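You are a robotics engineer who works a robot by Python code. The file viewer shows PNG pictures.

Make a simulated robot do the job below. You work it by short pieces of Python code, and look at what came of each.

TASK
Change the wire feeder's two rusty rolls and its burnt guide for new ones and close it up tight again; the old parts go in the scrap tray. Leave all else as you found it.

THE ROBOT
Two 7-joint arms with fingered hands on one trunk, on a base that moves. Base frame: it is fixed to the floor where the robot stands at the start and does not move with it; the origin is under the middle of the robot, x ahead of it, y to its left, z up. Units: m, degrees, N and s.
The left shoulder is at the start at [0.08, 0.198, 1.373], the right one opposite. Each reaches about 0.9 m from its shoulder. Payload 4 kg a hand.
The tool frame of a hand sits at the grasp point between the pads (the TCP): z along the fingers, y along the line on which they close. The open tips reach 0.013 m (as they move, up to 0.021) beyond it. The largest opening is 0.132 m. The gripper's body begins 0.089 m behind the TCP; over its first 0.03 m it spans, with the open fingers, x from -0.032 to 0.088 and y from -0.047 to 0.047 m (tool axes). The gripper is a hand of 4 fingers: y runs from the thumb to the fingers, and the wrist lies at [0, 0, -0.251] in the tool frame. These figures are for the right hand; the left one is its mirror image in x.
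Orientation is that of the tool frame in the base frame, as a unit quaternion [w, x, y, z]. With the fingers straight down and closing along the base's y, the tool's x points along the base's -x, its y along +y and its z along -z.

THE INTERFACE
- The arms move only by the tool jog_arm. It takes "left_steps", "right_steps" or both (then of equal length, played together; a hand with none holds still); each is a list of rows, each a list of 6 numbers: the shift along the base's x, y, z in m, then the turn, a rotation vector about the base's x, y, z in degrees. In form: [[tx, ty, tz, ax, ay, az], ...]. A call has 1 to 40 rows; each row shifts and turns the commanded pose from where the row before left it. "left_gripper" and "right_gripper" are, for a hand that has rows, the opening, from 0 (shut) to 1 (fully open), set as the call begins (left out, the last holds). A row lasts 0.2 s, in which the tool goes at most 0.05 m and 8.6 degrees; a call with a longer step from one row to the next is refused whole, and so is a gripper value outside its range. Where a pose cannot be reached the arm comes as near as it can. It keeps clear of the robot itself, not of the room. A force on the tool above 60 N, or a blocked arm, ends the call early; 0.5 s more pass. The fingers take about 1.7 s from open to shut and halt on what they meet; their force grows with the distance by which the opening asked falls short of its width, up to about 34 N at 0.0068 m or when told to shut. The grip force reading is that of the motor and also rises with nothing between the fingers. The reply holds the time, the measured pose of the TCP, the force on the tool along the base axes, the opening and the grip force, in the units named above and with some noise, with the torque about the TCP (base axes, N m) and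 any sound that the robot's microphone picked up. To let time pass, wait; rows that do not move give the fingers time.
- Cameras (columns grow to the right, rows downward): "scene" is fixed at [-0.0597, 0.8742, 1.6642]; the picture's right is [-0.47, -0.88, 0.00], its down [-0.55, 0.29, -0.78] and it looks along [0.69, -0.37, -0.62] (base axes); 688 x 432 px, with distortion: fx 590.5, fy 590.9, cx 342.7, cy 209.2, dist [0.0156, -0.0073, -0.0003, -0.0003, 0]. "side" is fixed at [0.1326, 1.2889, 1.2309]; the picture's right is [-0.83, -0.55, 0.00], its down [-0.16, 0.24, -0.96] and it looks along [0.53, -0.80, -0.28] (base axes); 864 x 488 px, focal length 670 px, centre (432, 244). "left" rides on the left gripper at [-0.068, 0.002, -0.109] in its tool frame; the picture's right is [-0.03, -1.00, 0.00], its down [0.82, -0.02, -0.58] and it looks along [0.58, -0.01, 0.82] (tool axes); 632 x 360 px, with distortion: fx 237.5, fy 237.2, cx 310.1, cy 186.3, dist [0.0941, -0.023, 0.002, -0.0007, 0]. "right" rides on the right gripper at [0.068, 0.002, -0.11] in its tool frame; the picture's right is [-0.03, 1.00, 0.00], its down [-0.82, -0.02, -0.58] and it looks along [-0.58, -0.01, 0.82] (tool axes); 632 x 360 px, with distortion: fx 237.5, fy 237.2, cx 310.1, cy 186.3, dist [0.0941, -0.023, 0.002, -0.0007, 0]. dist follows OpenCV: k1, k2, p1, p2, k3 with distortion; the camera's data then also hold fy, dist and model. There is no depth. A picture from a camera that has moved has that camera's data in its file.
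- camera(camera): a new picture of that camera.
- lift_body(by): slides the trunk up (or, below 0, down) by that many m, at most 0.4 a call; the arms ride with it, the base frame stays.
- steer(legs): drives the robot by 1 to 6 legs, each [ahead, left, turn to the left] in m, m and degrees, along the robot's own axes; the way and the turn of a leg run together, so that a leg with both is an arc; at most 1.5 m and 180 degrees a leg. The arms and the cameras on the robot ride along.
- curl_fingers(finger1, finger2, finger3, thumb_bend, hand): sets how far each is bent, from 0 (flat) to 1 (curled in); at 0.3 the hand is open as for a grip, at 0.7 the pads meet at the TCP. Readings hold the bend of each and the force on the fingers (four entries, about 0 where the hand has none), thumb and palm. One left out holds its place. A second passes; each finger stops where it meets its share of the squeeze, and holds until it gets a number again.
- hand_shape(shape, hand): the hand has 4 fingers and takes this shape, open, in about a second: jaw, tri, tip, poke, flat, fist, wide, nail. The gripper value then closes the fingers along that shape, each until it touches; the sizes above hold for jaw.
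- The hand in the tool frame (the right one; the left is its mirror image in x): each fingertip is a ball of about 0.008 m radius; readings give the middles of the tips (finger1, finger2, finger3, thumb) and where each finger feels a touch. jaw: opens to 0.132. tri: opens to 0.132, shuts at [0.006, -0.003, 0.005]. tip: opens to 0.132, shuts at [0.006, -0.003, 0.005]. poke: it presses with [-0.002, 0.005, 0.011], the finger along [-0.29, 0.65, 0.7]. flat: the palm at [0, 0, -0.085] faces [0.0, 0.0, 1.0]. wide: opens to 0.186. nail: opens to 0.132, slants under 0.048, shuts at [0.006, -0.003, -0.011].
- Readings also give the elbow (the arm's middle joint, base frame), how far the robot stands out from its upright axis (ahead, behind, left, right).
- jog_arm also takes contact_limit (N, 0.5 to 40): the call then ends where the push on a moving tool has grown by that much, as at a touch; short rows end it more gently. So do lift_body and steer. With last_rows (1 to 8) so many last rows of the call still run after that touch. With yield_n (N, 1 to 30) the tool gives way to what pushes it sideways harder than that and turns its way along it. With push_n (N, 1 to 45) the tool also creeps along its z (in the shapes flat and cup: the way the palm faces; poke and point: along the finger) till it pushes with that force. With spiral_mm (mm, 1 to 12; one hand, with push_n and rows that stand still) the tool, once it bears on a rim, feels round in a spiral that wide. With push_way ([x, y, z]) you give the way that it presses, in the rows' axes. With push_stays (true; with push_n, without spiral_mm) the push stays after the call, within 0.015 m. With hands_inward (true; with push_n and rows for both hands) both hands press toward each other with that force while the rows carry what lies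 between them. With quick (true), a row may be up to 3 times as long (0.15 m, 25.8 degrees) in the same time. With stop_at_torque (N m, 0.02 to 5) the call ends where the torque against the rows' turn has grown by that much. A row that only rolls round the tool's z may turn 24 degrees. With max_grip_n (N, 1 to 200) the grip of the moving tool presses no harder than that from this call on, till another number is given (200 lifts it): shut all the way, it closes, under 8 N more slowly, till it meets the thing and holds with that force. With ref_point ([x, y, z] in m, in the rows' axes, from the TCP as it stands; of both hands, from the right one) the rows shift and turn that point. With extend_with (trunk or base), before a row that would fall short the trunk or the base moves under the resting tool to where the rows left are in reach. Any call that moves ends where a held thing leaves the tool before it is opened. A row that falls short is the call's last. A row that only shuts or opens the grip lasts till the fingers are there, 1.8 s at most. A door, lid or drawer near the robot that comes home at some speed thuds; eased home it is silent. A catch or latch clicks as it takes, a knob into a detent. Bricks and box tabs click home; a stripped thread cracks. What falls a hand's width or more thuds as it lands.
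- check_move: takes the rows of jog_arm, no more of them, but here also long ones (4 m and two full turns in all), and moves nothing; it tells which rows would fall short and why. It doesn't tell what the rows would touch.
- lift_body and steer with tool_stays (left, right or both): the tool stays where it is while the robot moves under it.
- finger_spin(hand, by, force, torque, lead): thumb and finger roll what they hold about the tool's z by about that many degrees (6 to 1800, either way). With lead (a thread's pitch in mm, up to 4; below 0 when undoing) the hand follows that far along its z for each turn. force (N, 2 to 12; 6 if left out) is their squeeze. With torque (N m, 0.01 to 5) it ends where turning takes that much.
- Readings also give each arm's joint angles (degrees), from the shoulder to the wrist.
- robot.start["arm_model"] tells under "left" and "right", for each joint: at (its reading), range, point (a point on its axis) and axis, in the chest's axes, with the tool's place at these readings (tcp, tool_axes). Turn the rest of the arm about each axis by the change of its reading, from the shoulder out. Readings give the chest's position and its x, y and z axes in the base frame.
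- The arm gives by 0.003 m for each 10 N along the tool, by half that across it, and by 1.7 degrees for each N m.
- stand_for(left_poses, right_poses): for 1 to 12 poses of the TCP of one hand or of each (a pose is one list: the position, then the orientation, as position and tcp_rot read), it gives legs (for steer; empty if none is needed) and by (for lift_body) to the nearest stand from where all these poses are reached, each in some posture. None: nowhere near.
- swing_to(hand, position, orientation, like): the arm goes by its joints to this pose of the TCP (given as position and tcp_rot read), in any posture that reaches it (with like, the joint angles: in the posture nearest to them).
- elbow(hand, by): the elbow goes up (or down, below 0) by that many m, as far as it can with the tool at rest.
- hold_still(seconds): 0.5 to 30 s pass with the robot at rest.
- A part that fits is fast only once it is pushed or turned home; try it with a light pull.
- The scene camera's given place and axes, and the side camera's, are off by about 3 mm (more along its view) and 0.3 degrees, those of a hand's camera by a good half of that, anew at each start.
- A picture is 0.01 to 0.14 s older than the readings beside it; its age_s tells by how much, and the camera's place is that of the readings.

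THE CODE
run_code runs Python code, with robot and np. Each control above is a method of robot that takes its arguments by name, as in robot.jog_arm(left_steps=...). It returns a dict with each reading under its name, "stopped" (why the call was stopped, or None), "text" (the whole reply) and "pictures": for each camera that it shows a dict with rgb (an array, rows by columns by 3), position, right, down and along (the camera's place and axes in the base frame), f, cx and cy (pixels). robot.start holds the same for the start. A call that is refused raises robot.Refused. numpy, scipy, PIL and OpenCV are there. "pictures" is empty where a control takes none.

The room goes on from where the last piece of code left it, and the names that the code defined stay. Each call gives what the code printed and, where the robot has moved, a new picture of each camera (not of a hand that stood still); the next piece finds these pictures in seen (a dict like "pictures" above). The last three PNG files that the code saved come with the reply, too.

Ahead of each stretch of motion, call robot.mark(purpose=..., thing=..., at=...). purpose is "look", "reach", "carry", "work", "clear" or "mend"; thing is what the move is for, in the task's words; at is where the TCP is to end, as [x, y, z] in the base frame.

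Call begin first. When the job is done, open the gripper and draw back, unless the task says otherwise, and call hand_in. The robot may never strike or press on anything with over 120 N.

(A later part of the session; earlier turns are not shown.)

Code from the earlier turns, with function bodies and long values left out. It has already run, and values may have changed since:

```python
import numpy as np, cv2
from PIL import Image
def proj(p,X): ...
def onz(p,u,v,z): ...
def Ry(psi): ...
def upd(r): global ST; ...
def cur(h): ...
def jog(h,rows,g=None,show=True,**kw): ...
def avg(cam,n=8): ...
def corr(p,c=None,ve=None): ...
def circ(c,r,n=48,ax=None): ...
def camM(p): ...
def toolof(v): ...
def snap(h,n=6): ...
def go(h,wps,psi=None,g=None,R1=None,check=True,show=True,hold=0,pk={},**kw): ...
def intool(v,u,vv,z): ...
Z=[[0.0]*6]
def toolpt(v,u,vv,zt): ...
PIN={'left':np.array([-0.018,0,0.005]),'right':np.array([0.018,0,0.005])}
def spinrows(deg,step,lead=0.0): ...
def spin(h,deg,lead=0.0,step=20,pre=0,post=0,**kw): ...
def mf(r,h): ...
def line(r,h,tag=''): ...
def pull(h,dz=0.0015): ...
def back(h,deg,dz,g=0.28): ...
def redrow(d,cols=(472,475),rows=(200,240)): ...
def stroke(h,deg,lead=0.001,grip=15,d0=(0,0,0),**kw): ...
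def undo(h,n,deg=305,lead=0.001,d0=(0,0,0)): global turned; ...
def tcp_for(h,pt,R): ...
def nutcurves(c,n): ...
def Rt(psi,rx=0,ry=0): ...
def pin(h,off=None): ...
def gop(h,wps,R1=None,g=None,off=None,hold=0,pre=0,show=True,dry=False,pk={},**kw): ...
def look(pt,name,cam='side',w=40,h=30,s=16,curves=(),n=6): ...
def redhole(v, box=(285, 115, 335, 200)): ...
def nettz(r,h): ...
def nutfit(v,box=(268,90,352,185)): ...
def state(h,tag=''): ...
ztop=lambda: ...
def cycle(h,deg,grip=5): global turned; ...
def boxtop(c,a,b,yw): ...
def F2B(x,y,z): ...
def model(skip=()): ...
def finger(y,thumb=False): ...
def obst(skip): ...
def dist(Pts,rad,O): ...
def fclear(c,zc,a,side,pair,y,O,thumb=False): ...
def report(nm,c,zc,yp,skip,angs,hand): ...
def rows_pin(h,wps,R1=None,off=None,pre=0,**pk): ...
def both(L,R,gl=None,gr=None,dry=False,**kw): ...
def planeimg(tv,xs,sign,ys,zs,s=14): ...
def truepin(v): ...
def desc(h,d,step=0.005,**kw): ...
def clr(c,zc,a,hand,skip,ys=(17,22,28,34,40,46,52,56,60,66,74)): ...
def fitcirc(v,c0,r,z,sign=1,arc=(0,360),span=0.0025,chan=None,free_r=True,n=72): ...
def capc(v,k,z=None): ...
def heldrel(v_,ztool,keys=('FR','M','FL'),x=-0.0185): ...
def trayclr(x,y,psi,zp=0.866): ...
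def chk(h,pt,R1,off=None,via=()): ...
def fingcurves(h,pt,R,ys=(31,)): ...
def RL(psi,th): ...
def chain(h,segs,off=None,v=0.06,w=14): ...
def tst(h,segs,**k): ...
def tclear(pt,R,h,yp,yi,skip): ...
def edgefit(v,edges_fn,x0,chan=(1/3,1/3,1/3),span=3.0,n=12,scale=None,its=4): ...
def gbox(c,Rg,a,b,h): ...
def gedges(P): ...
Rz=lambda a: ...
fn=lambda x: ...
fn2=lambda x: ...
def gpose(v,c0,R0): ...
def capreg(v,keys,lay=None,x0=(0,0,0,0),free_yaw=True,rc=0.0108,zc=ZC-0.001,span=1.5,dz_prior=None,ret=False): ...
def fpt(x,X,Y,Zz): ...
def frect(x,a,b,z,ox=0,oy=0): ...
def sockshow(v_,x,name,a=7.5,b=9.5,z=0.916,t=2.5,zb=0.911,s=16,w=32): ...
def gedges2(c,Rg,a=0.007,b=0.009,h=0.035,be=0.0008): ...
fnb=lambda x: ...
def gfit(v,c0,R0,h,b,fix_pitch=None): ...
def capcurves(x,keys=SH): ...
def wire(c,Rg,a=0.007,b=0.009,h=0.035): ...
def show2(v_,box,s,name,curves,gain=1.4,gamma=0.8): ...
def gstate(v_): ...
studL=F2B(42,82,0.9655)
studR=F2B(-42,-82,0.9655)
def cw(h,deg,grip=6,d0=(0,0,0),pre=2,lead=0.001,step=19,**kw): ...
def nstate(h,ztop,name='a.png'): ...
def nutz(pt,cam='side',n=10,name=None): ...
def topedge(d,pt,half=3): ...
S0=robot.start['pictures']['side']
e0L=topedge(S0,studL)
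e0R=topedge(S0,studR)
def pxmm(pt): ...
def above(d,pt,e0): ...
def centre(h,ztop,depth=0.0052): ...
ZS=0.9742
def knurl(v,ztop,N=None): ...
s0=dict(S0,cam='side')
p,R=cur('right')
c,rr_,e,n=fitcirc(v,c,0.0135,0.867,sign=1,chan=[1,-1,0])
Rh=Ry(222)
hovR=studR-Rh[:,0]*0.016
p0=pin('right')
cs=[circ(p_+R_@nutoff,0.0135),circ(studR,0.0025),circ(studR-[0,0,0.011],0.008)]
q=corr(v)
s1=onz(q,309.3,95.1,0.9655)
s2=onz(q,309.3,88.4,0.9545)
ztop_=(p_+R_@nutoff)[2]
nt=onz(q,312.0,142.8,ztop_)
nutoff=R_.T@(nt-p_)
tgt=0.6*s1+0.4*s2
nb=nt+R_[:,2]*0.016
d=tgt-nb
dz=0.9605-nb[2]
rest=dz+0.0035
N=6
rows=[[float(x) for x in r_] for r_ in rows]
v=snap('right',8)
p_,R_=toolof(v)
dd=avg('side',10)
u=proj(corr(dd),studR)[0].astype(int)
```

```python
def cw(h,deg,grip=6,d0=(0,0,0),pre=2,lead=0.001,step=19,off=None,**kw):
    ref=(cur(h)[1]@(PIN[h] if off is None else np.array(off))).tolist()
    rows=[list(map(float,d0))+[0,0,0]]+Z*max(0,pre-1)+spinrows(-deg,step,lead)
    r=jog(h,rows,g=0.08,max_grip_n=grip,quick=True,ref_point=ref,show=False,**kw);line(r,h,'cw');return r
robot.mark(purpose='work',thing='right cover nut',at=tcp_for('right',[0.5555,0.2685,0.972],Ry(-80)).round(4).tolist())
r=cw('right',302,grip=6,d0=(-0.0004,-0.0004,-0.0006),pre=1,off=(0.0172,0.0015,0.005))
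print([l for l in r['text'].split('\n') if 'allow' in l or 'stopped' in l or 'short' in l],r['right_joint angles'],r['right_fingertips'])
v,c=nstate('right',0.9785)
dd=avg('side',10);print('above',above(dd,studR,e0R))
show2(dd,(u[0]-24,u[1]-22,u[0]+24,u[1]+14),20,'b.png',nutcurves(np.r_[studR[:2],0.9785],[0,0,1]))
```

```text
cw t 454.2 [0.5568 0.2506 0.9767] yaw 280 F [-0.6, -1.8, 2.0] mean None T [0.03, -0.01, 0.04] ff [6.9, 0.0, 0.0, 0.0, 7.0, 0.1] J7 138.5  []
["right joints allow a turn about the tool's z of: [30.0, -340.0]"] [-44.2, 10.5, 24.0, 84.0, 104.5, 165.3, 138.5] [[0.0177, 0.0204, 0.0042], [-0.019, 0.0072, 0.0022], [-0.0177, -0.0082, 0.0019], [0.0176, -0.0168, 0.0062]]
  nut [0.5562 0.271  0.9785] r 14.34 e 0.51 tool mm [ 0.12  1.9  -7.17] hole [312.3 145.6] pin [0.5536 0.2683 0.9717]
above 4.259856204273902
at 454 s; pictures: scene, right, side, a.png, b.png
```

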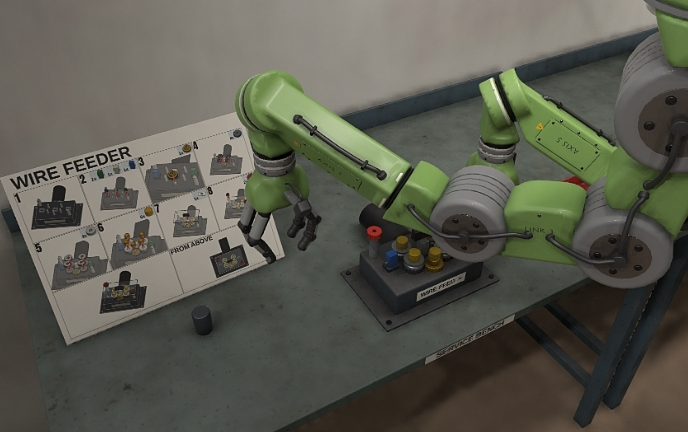

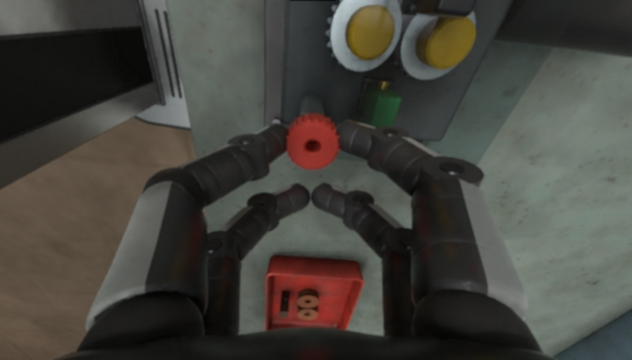

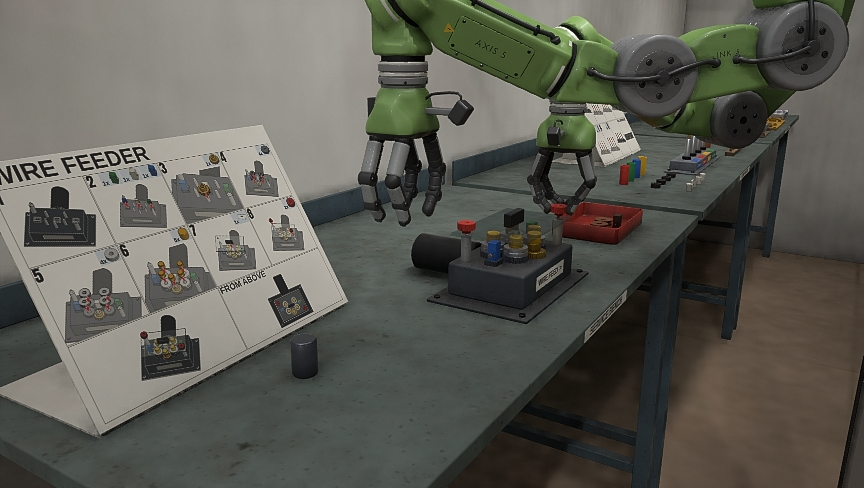

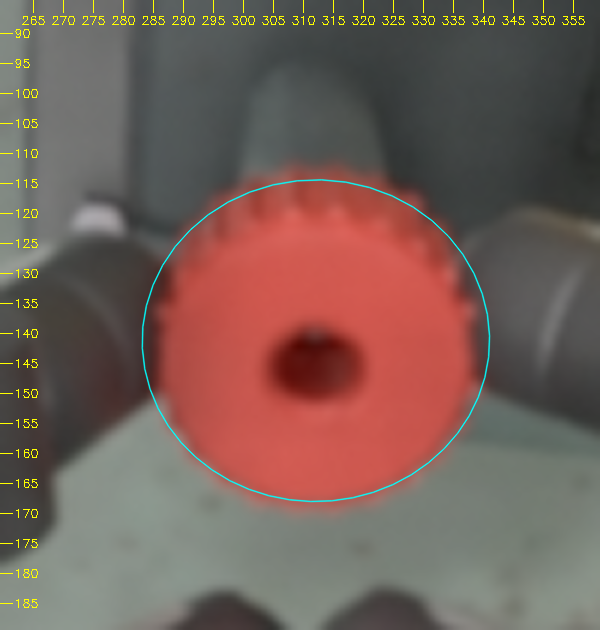

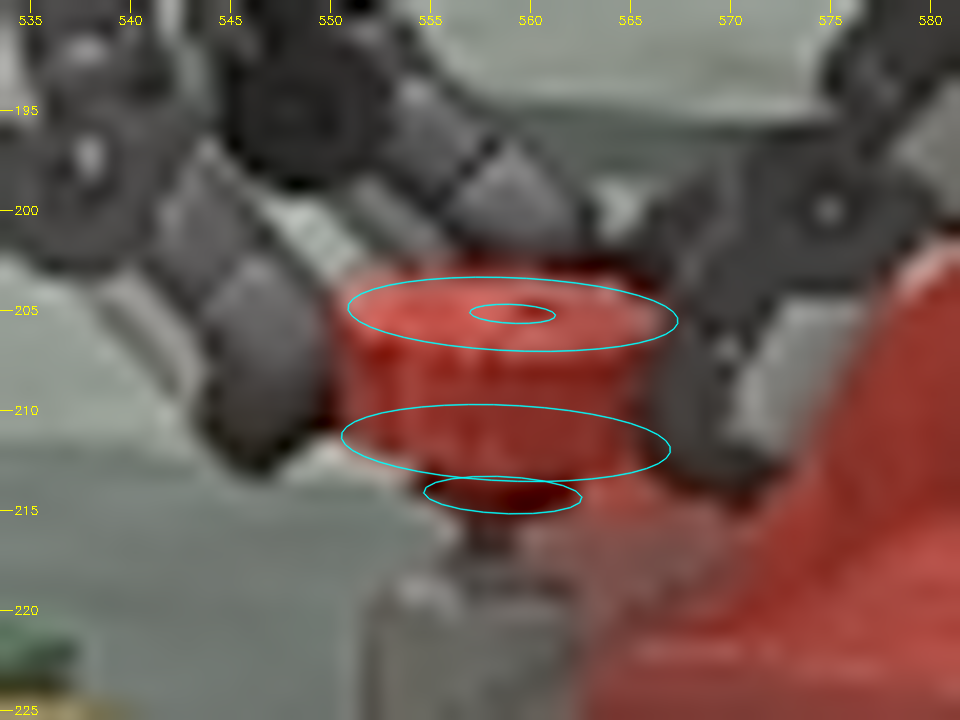

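```python
def back2(h,deg,d=(0,0,0),g=0.28):
    ref=(cur(h)[1]@PIN[h]).tolist();rows=Z+[list(map(float,d))+[0,0,0]]+spinrows(deg,24,0)
    r=jog(h,rows,g=g,ref_point=ref,quick=True,show=False);line(r,h,'back');return r
def centre(h,ztop,depth=0.0052):
    v=snap(h,6);uv,_=redhole(v);X=onz(corr(v),uv[0]-0.5,uv[1]-0.7,ztop);tp=truepin(v)
    d=X-tp;d[2]=ztop-depth-tp[2];print('   hole',uv.round(1),'corr mm',(d*1e3).round(2));return d,v
ab=above(dd,studR,e0R)
R=cur('right')[1];d=R@np.array([-0.0006,0.0018,0]);d[2]=0.001
r=back2('right',317,d)
for k in range(2):
    d,v=centre('right',ZS+ab*1e-3)
    d0=np.clip(d*np.array([0.6,0.6,0.7]),-0.0015,0.0015)
    r=cw('right',325,grip=6,d0=d0,pre=3,lead=0.001)
    dd=avg('side',10);ab2=above(dd,studR,e0R);print('above seat mm',ab2)
    ok=ab-ab2>0.4;ab=ab2
    if r['stopped'] or not ok or k==1: break
    r=back2('right',325)
v,c=nstate('right',ZS+ab*1e-3)
show2(dd,(u[0]-24,u[1]-22,u[0]+24,u[1]+14),20,'b.png',nutcurves(np.r_[studR[:2],ZS],[0,0,1]))
```

```text
back t 459.2 [0.5452 0.2528 0.9766] yaw 237 F [1.0, 0.3, -0.3] mean None T [-0.02, 0.04, 0.0] ff [0.1, 0.0, 0.0, 0.0, 0.1, 0.0] J7 -149.2  []
   hole [308.9 144.1] corr mm [-0.37 -0.63  0.12]
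cw t 464.6 [0.5547 0.2508 0.9758] yaw 272 F [-1.3, -2.5, 1.8] mean None T [0.05, 0.03, 0.06] ff [6.3, 0.0, 0.0, 0.0, 7.7, 0.1] J7 146.7  []
above seat mm 3.5300666577376005
back t 470.0 [0.545  0.2513 0.9742] yaw 237 F [1.2, -0.9, 0.3] mean None T [-0.02, 0.0, 0.02] ff [0.1, 0.1, 0.0, 0.0, 0.1, 0.0] J7 -148.3  []
   hole [309.6 140.9] corr mm [1.68 1.75 3.12]
cw t 475.0 [0.5573 0.2514 0.9748] yaw 272 F [-0.2, -2.5, 1.3] mean None T [0.03, -0.01, 0.05] ff [5.6, 0.0, 0.0, 0.0, 5.9, 0.0] J7 146.9  []
above seat mm 2.5368798972751403
  nut [0.5559 0.271  0.9767] r 14.27 e 0.54 tool mm [ 1.21 -0.21 -6.65] hole [307.6 143.1] pin [0.5568 0.2694 0.9698]
at 475 s; pictures: scene, right, side, a.png, b.png
```

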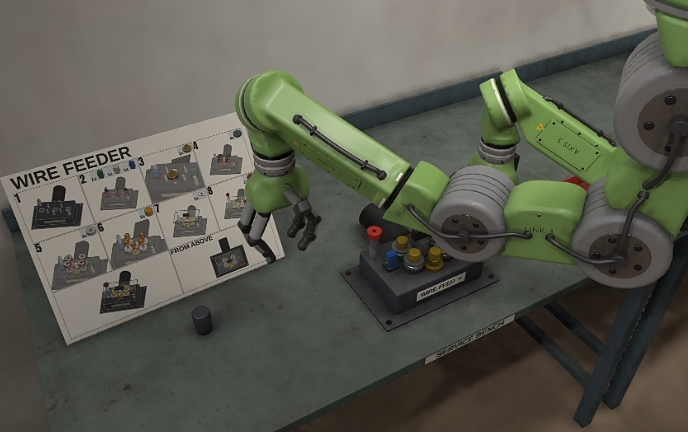

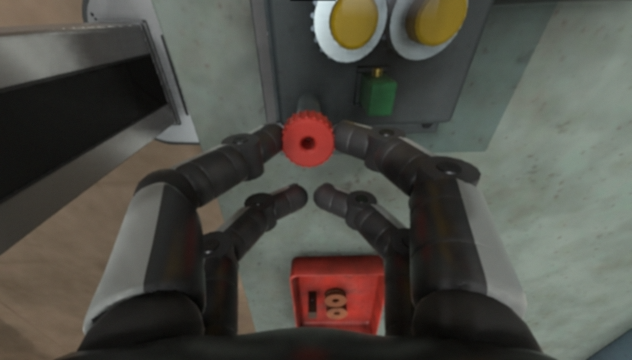

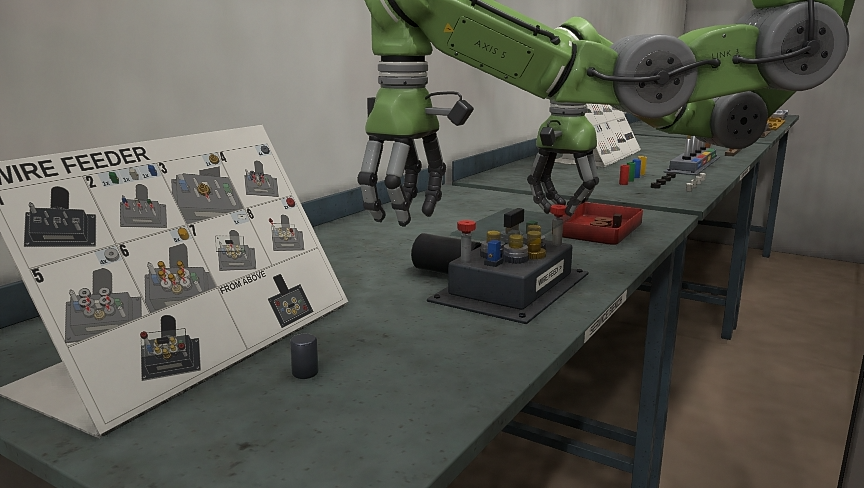

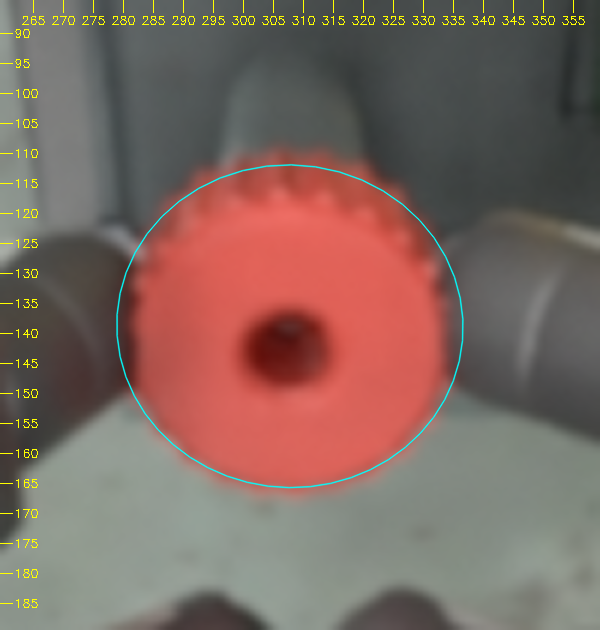

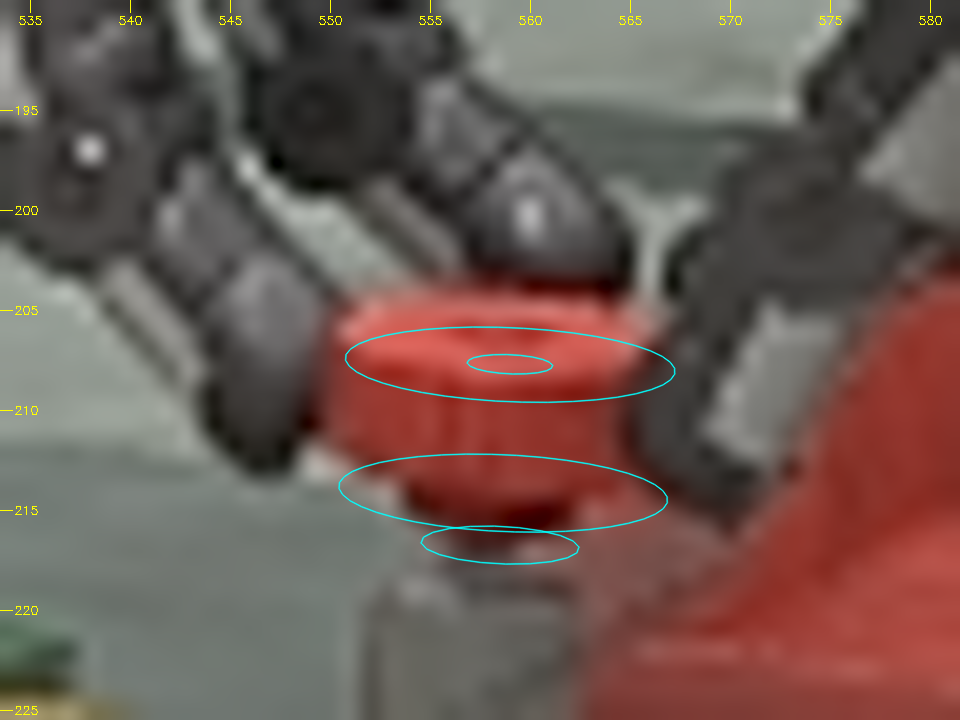

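```python
for k in range(2):
    r=back2('right',325,(0,0,0.0005))
    d,v=centre('right',ZS+ab*1e-3)
    d0=np.clip(d*np.array([0.5,0.5,0.7]),-0.0015,0.0015)
    r=cw('right',325,grip=6,d0=d0,pre=3,lead=0.001)
    dd=avg('side',10);ab2=above(dd,studR,e0R);print('above seat mm',ab2,'net Tz',nettz(r,'right'))
    ok=ab-ab2>0.4;ab=ab2
    if r['stopped'] or not ok: break
v,c=nstate('right',ZS+ab*1e-3)
show2(dd,(u[0]-24,u[1]-22,u[0]+24,u[1]+14),20,'b.png',nutcurves(np.r_[studR[:2],ZS],[0,0,1]))
```

```text
back t 479.7 [0.5467 0.2542 0.9771] yaw 237 F [0.6, 0.4, -1.1] mean None T [-0.04, 0.01, -0.02] ff [0.0, 0.1, 0.0, 0.1, 0.1, 0.0] J7 -148.7  []
   hole [308.3 143. ] corr mm [-0.16  0.19  0.64]
cw t 485.2 [0.5568 0.2506 0.9746] yaw 272 F [-0.1, -1.6, 1.5] mean None T [0.05, 0.0, 0.04] ff [5.9, 0.0, 0.0, 0.0, 5.9, 0.1] J7 146.7  []
above seat mm 1.868379159793473 net Tz 0.037237770939938464
back t 489.8 [0.5466 0.2531 0.9744] yaw 237 F [0.9, -0.4, 0.7] mean None T [-0.01, 0.02, 0.0] ff [0.1, 0.0, 0.1, 0.0, 0.0, 0.0] J7 -149.0  []
   hole [308.2 143.7] corr mm [-0.63 -0.36 -0.12]
cw t 495.0 [0.5567 0.2504 0.9739] yaw 272 F [1.5, -0.9, 0.9] mean None T [0.0, -0.02, 0.0] ff [6.5, 0.0, 0.1, 0.2, 5.2, 0.1] J7 146.9  []
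above seat mm 0.6499652122002152 net Tz 0.026434676885476387
  nut [0.557  0.2706 0.9748] r 14.38 e 0.55 tool mm [ 1.11  0.01 -5.63] hole [308.1 142.1] pin [0.5561 0.2684 0.9689]
at 495 s; pictures: scene, side, a.png, b.png
```

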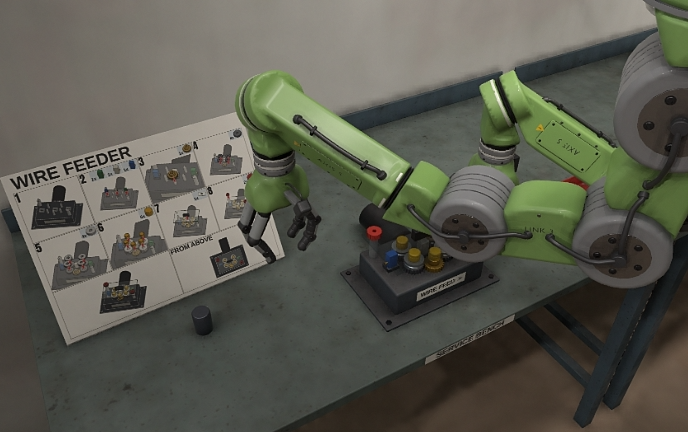

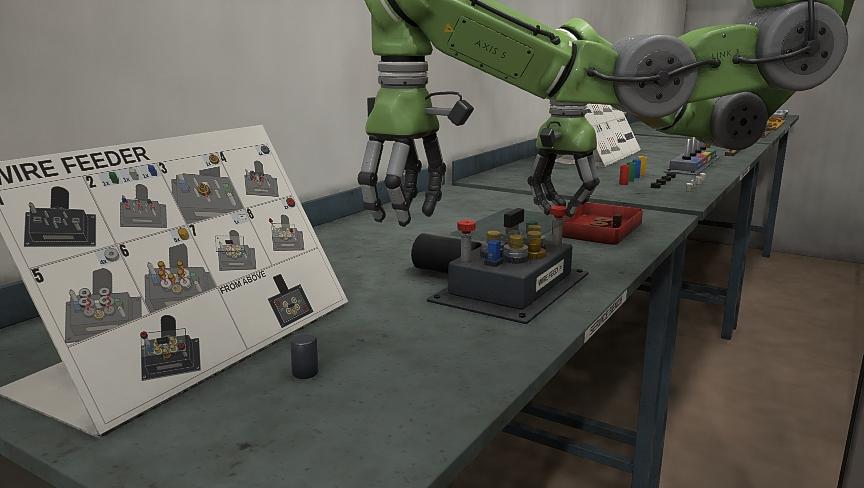

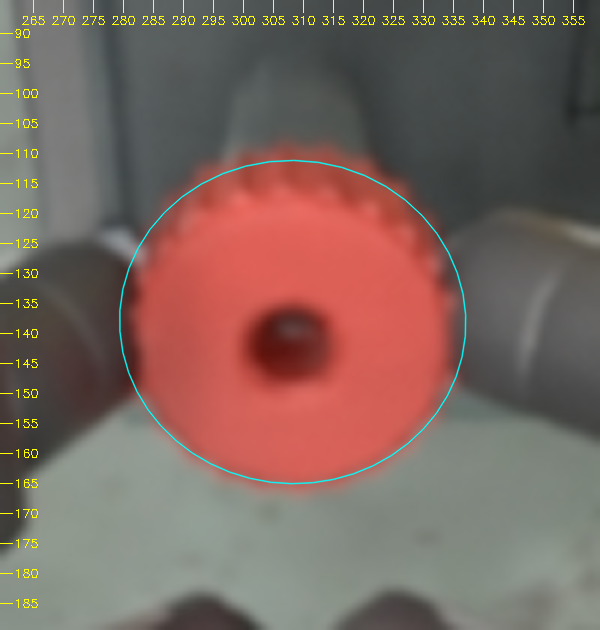

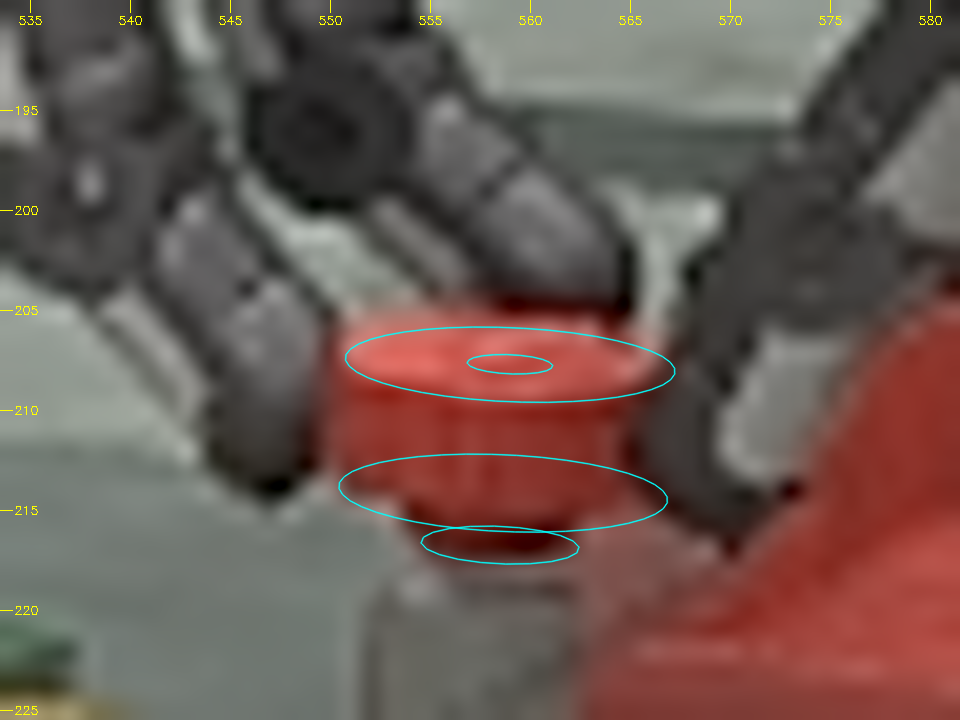

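```python
r=back2('right',332,(0,0,0.0003))
d,v=centre('right',ZS+ab*1e-3,0.005)
d0=np.clip(d*np.array([0.6,0.6,0.8]),-0.0015,0.0015)
ang=[6,12]+[17]*10+[12]+[8]*17+[4];print(sum(ang))
rows=[list(map(float,d0))+[0,0,0]]+Z*3+[[0,0,-0.0008*a/360,0,0,-float(a)] for a in ang]
r=jog('right',rows,g=0.08,max_grip_n=18,quick=True,ref_point=(cur('right')[1]@PIN['right']).tolist(),stop_at_torque=0.1,show=False);line(r,'right','cw')
print('net Tz',nettz(r,'right'),[l for l in r['text'].split('\n') if 'allow' in l])
v,c=nstate('right',ZS);print(knurl(v,ZS,24))
dd=avg('side',10);print('above',above(dd,studR,e0R))
show2(dd,(u[0]-24,u[1]-22,u[0]+24,u[1]+14),20,'b.png',nutcurves(np.r_[studR[:2],ZS],[0,0,1]))
```

```text
back t 500.0 [0.5489 0.2516 0.9734] yaw 244 F [-0.1, -1.4, 0.2] mean None T [0.01, -0.01, 0.0] ff [0.1, 0.0, 0.0, 0.0, 0.0, 0.0] J7 -155.7  []
   hole [308.2 143.8] corr mm [-0.3   0.14  1.52]
340
cw t 504.6 [0.573  0.2761 0.9742] yaw 27 F [0.9, -4.4, -0.4] mean None T [0.01, -0.03, 0.02] ff [15.8, 0.0, 0.0, 0.0, 19.6, 0.0] J7 46.9 stopped in row 20 (right hand): the torque grew by the amount asked; the commanded pose is now the measured one []
net Tz -0.057985891602191725 ["right joints allow a turn about the tool's z of: [130.0, -240.0]"]
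  nut [0.5553 0.2675 0.9742] r 13.66 e 0.25 tool mm [ 0.06 -0.1  -4.87] hole [309.2 142.1] pin [0.557  0.2679 0.9693]
(24, np.float64(12.5), np.float64(23.0), np.float64(27.1))
above 1.8897188781287855
at 505 s; pictures: scene, right, side, a.png, b.png
```

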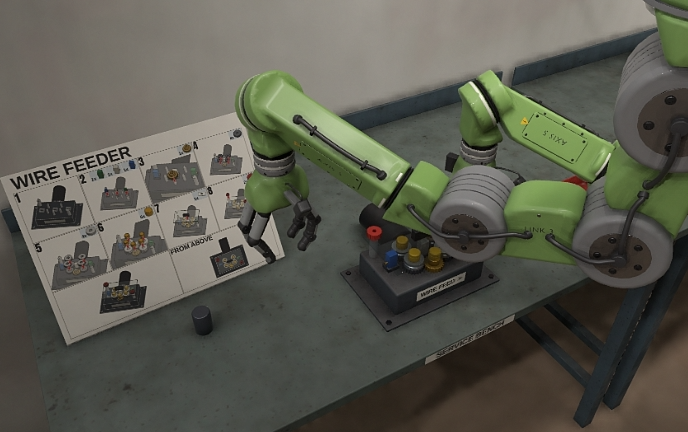

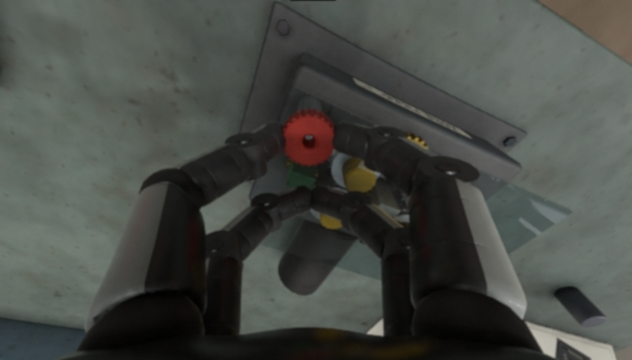

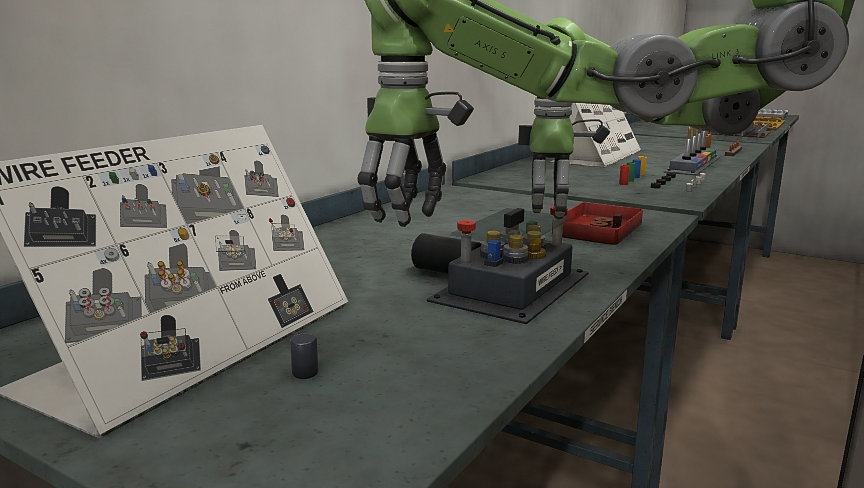

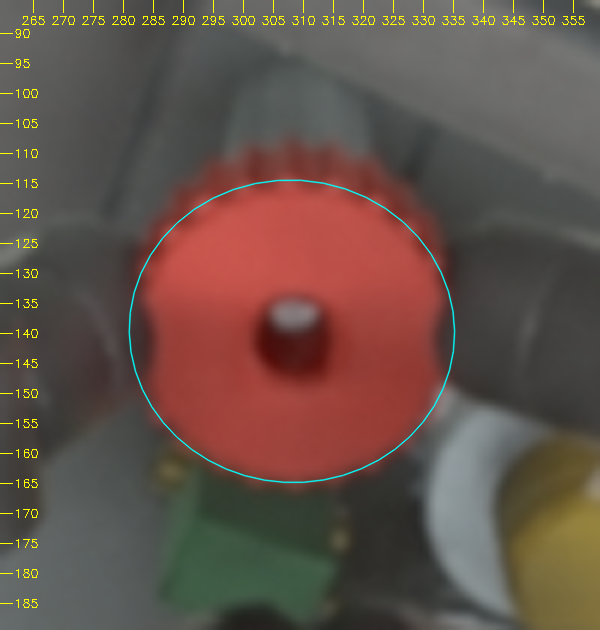

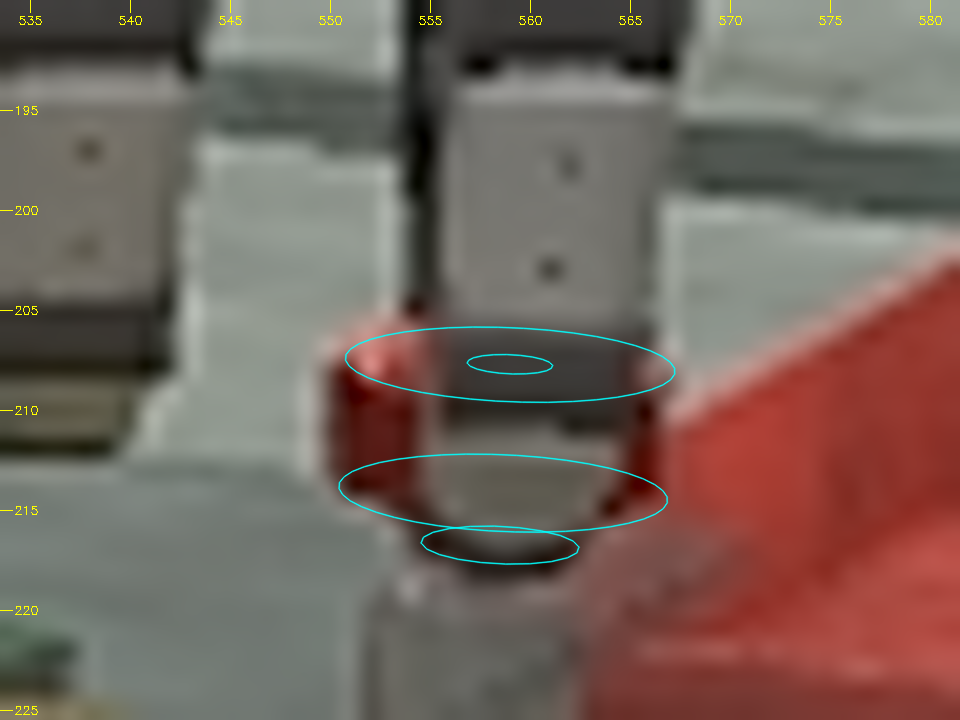

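```python
ang=[4]+[7]*16+[4]
rows=[[0.0001*(i<2),-0.0004*(i<2),-0.0008*a/360,0,0,-float(a)] for i,a in enumerate(ang)]
r=jog('right',rows,ref_point=(cur('right')[1]@PIN['right']).tolist(),stop_at_torque=0.1,show=False);line(r,'right','cw')
print('net Tz',nettz(r,'right'),[l for l in r['text'].split('\n') if 'allow' in l])
v,c=nstate('right',ZS);print(knurl(v,ZS,24))
dd=avg('side',10);print('above',above(dd,studR,e0R))
show2(dd,(u[0]-24,u[1]-22,u[0]+24,u[1]+14),20,'b.png',nutcurves(np.r_[studR[:2],ZS],[0,0,1]))
```

```text
cw t 507.3 [0.5711 0.2565 0.9732] yaw 326 F [-1.2, -0.6, 0.8] mean None T [0.0, -0.01, 0.12] ff [17.1, 0.0, 0.1, 0.0, 18.1, 0.0] J7 98.1 stopped in row 10 (right hand): the torque grew by the amount asked; the commanded pose is now the measured one []
net Tz 0.0990038412076656 ["right joints allow a turn about the tool's z of: [70.0, -300.0]"]
  nut [0.5542 0.2684 0.9742] r 14.38 e 0.50 tool mm [ 1.34  0.48 -5.45] hole [309.7 141.9] pin [0.5562 0.2665 0.9682]
(24, np.float64(0.0), np.float64(14.8), np.float64(326.2))
above -0.0234206628647925
at 507 s; pictures: scene, right, side, a.png, b.png
```

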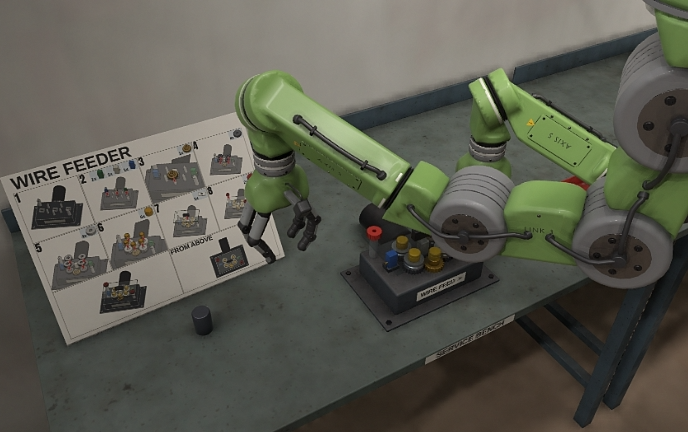

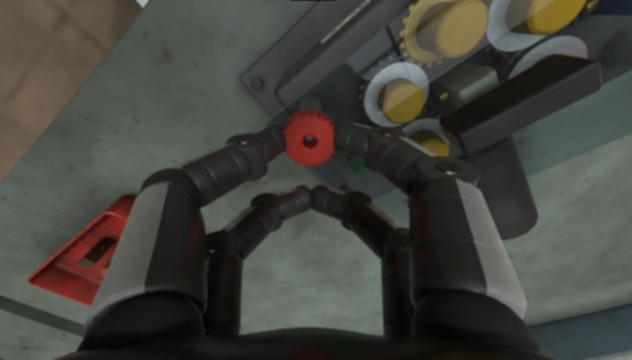

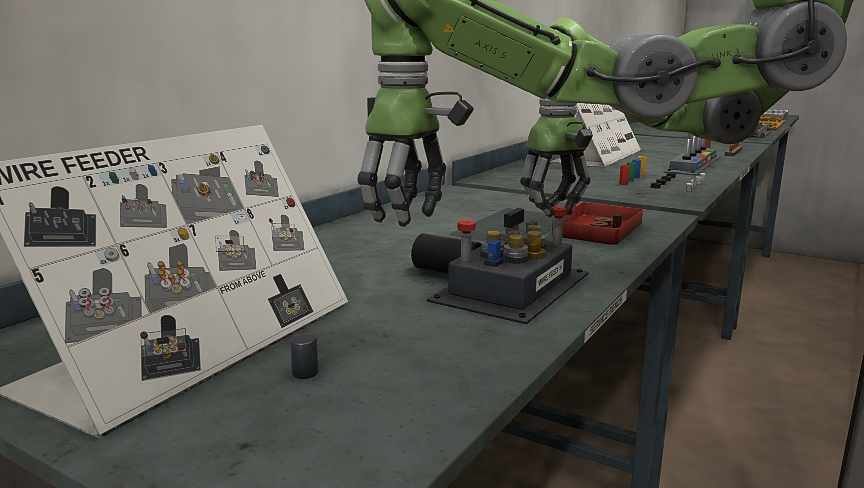

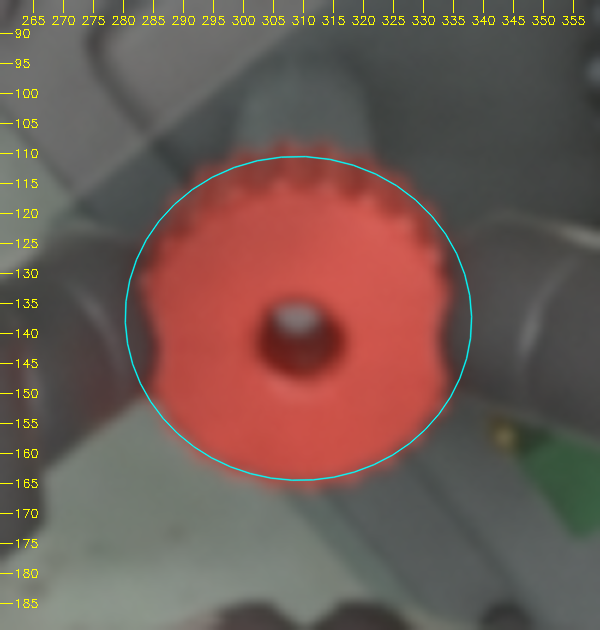

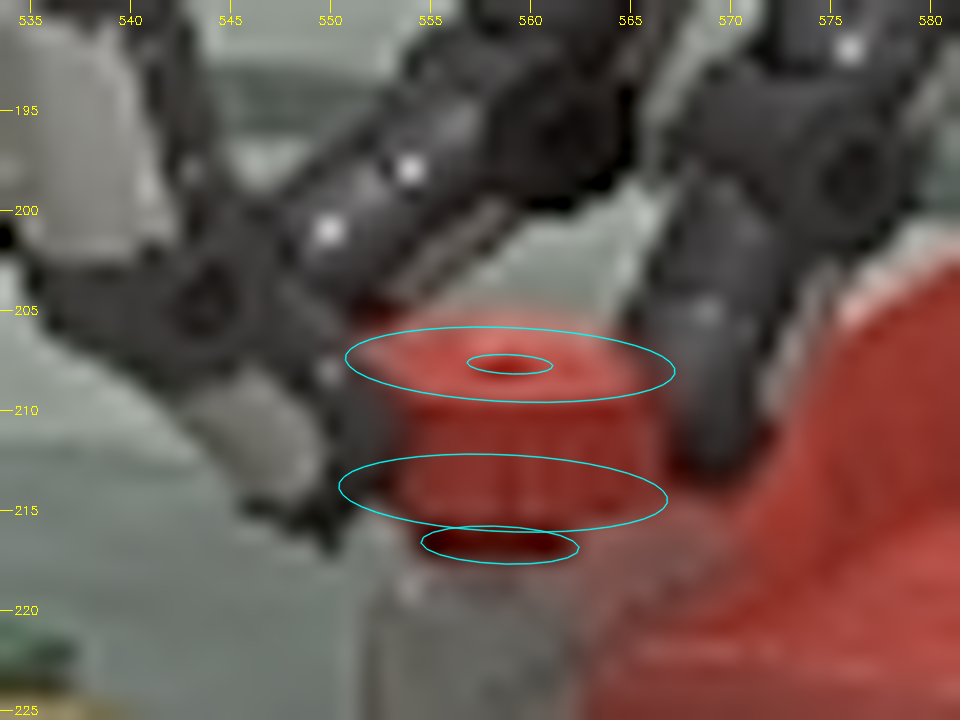

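```python
r=spin('right',-6.5,step=3,post=2,stop_at_torque=0.12,show=False);line(r,'right','snug');print('net Tz',nettz(r,'right'))
v,c=nstate('right',ZS);print(knurl(v,ZS,24))
dd=avg('side',10);print('above',above(dd,studR,e0R))
```

```text
snug t 508.9 [0.5694 0.2569 0.9728] yaw 320 F [-1.6, 1.1, 0.7] mean [-1.62, 1.55, 0.26] T [-0.02, -0.03, 0.11] ff [18.5, 0.0, 0.0, 0.1, 17.1, 0.0] J7 103.4  []
net Tz 0.11253064016710881
  nut [0.554  0.2689 0.9742] r 14.21 e 0.53 tool mm [ 1.07  0.65 -6.2 ] hole [310.2 142.9] pin [0.5556 0.2685 0.9678]
(24, np.float64(13.5), np.float64(16.4), np.float64(320.0))
above -0.1471117887241954
at 509 s; pictures: scene, right, side, a.png
```

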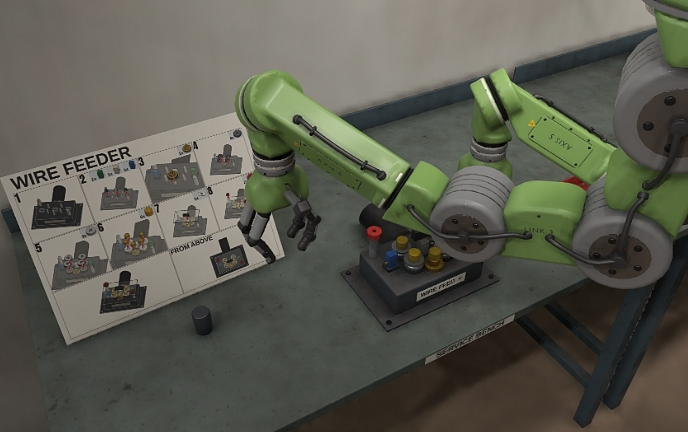

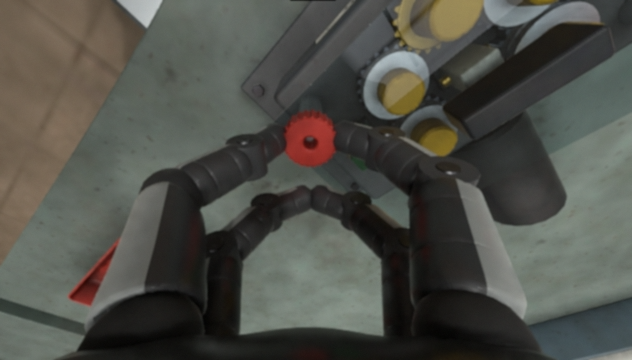

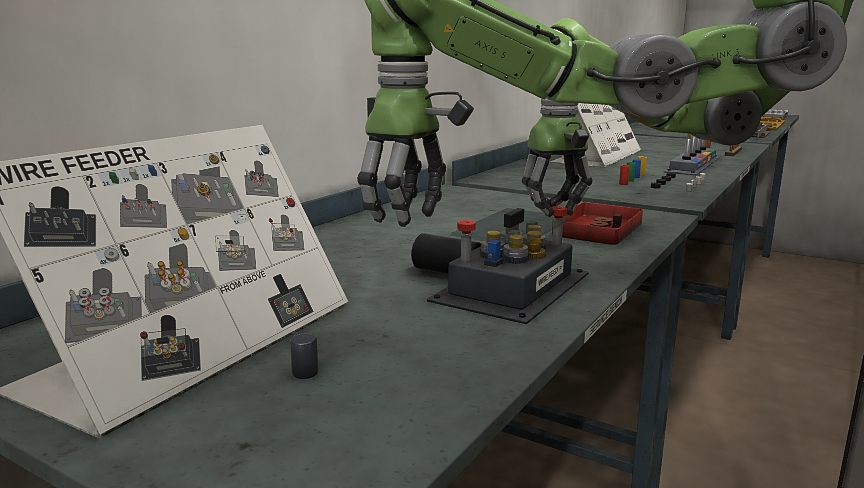

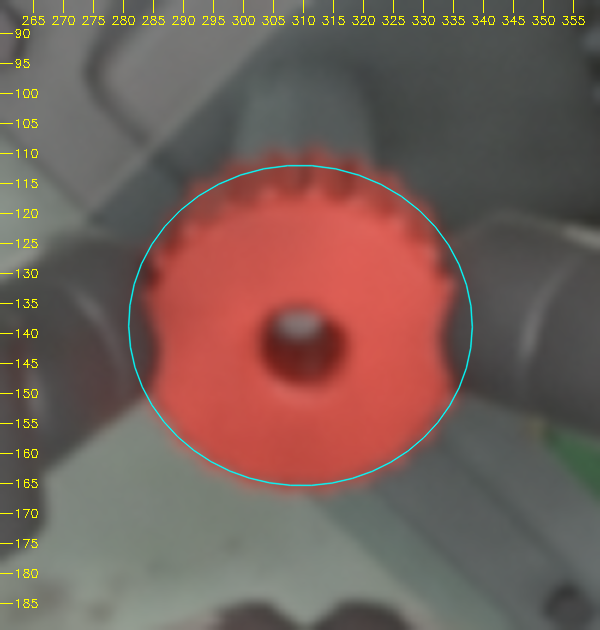

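```python
r=robot.camera(camera='right');print([k for k in r.keys()])
if 'right_ft_torque' in r:
    T=[nettz(robot.camera(camera='right'),'right') for i in range(12)]
else:
    T=[nettz(upd(robot.hold_still(seconds=0.5)),'right') for i in range(2)]
print(np.round(T,3),np.mean(T))
```

```text
['stopped', 'text', 'taken', 'pictures']
[0.153 0.135] 0.14412273460678135
at 510 s; pictures: scene, side
```

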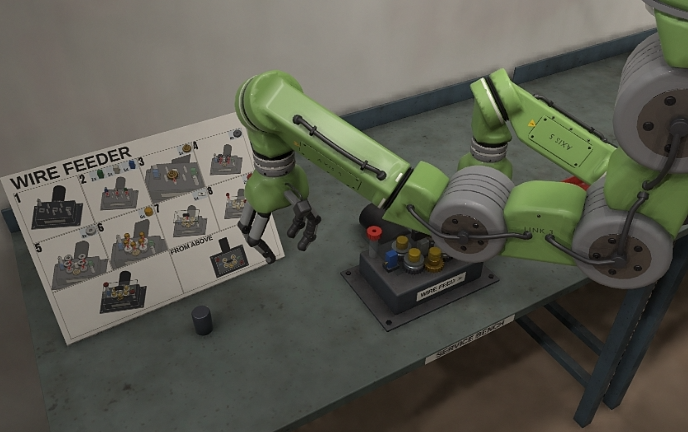

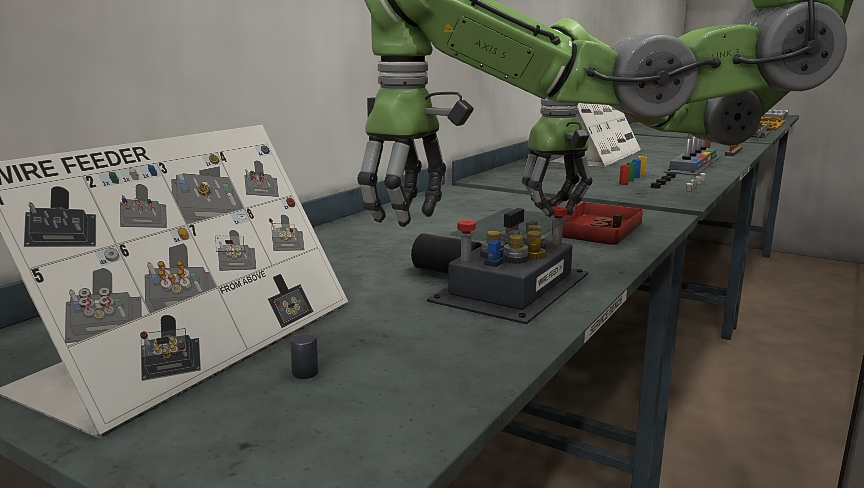

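```python
r=spin('right',-5,step=3,post=2,stop_at_torque=0.08,show=False);line(r,'right','snug');print('net Tz',nettz(r,'right'))
v,c=nstate('right',ZS);print(knurl(v,ZS,24))
dd=avg('side',10);print('above',above(dd,studR,e0R))
```

```text
snug t 511.2 [0.5669 0.2552 0.9727] yaw 315 F [-1.8, 2.9, -0.2] mean [-1.63, 2.56, -0.02] T [-0.03, 0.03, 0.14] ff [18.5, 0.1, 0.0, 0.0, 15.6, 0.0] J7 107.2  []
net Tz 0.15172363228982014
  nut [0.5545 0.2699 0.9742] r 14.13 e 0.47 tool mm [ 1.1   0.78 -7.18] hole [310.4 143.7] pin [0.5542 0.268  0.9677]
(24, np.float64(11.9), np.float64(11.4), np.float64(315.0))
above -0.11898611970996784
at 511 s; pictures: scene, right, side, a.png
```

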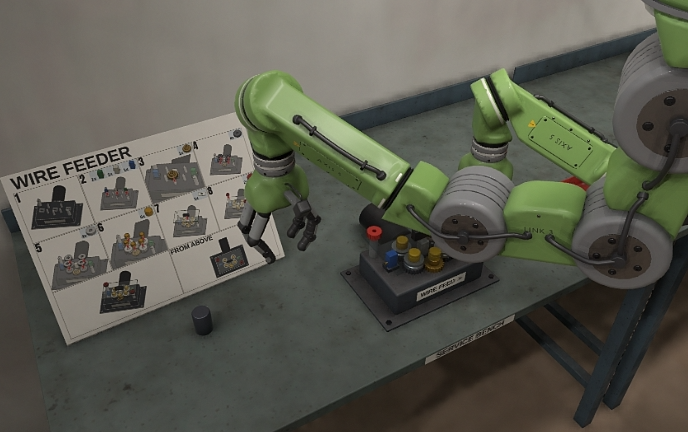

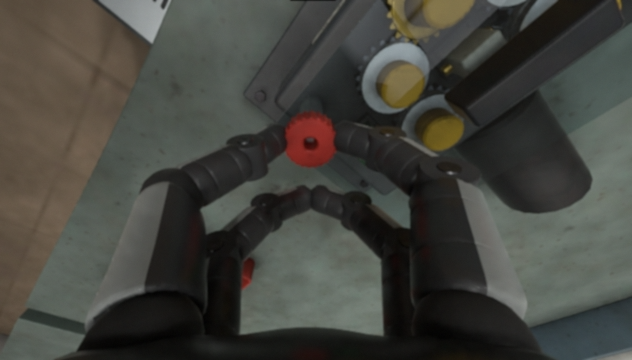

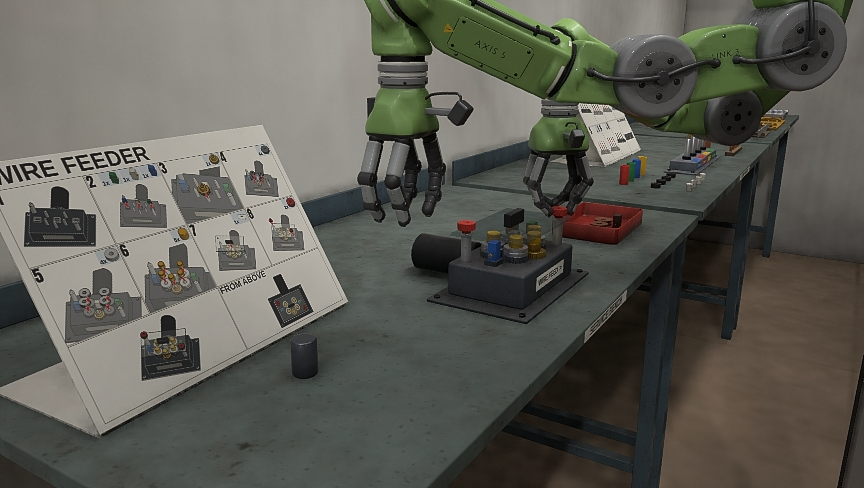

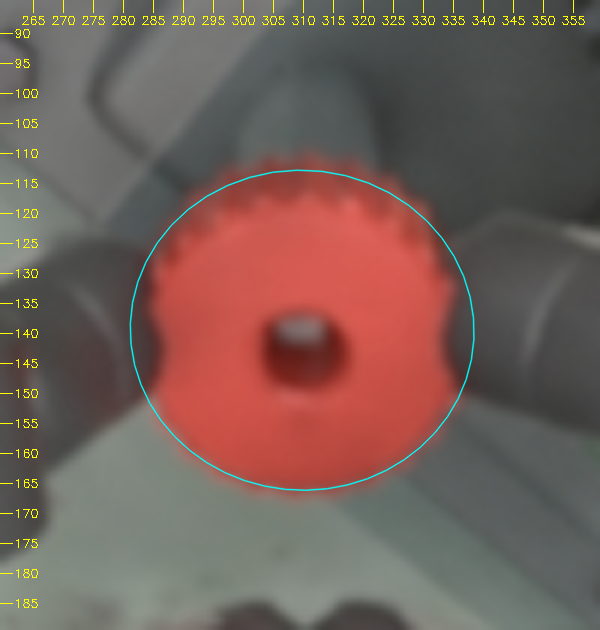

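```python
p0=pin('right');rest=np.array([0.60,0.07,1.03]);R1=Ry(345)
robot.mark(purpose='clear',thing='right cover nut',at=tcp_for('right',rest,R1).round(4).tolist())
r=gop('right',[[p0[0]+0.002,p0[1]-0.003,1.002],rest],R1,g=0.32,pre=3,pk=dict(v=0.035,w=8,rr=0.025,turn=(0.25,1)))
dd=avg('side',12);ds=avg('scene',12)
print('nuts above start height, mm',above(dd,studL,e0L),above(dd,studR,e0R))
def pair(a,b,box,s,name):
    ims=[Image.fromarray(np.clip(255*(np.asarray(x,float)/255*1.3)**0.8,0,255).astype(np.uint8)).crop(box).resize(((box[2]-box[0])*s,(box[3]-box[1])*s),Image.LANCZOS) for x in (a,b)]
    W,H=ims[0].size;o=Image.new('RGB',(W,2*H));o.paste(ims[0],(0,0));o.paste(ims[1],(0,H));o.save(name)
pair(S0['rgb'],dd['rgb'],(405,185,660,330),5,'a.png')
pair(robot.start['pictures']['scene']['rgb'],ds['rgb'],(330,160,640,340),4,'b.png')
pair(S0['rgb'],dd['rgb'],(0,100,864,440),2,'c.png')
```

```text
right t 515.3 p [0.6176 0.065  1.0364] yaw 344.8 z [ 0.003  0.01  -1.   ] F [-0.4, 0.5, -0.9] T [-0.01, -0.02, 0.03] w 0.0422 gf 0.0 stop None
   ff [0.0, 0.1, 0.1, 0.0, 0.0, 0.0] tips [[0.0185, 0.0304, 0.005], [-0.0181, 0.0289, 0.0056], [-0.018, -0.0293, 0.0058], [0.0182, -0.0293, 0.0047]] J [-17.5, -18.9, 76.9, 59.4, 110.1, 159.8, 52.5]
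   > right joints allow a turn about the tool's z of: [120.0, -240.0]
nuts above start height, mm -0.05892996352315993 -0.050676424717900063
at 515 s; pictures: scene, right, side, a.png, b.png, c.png
```

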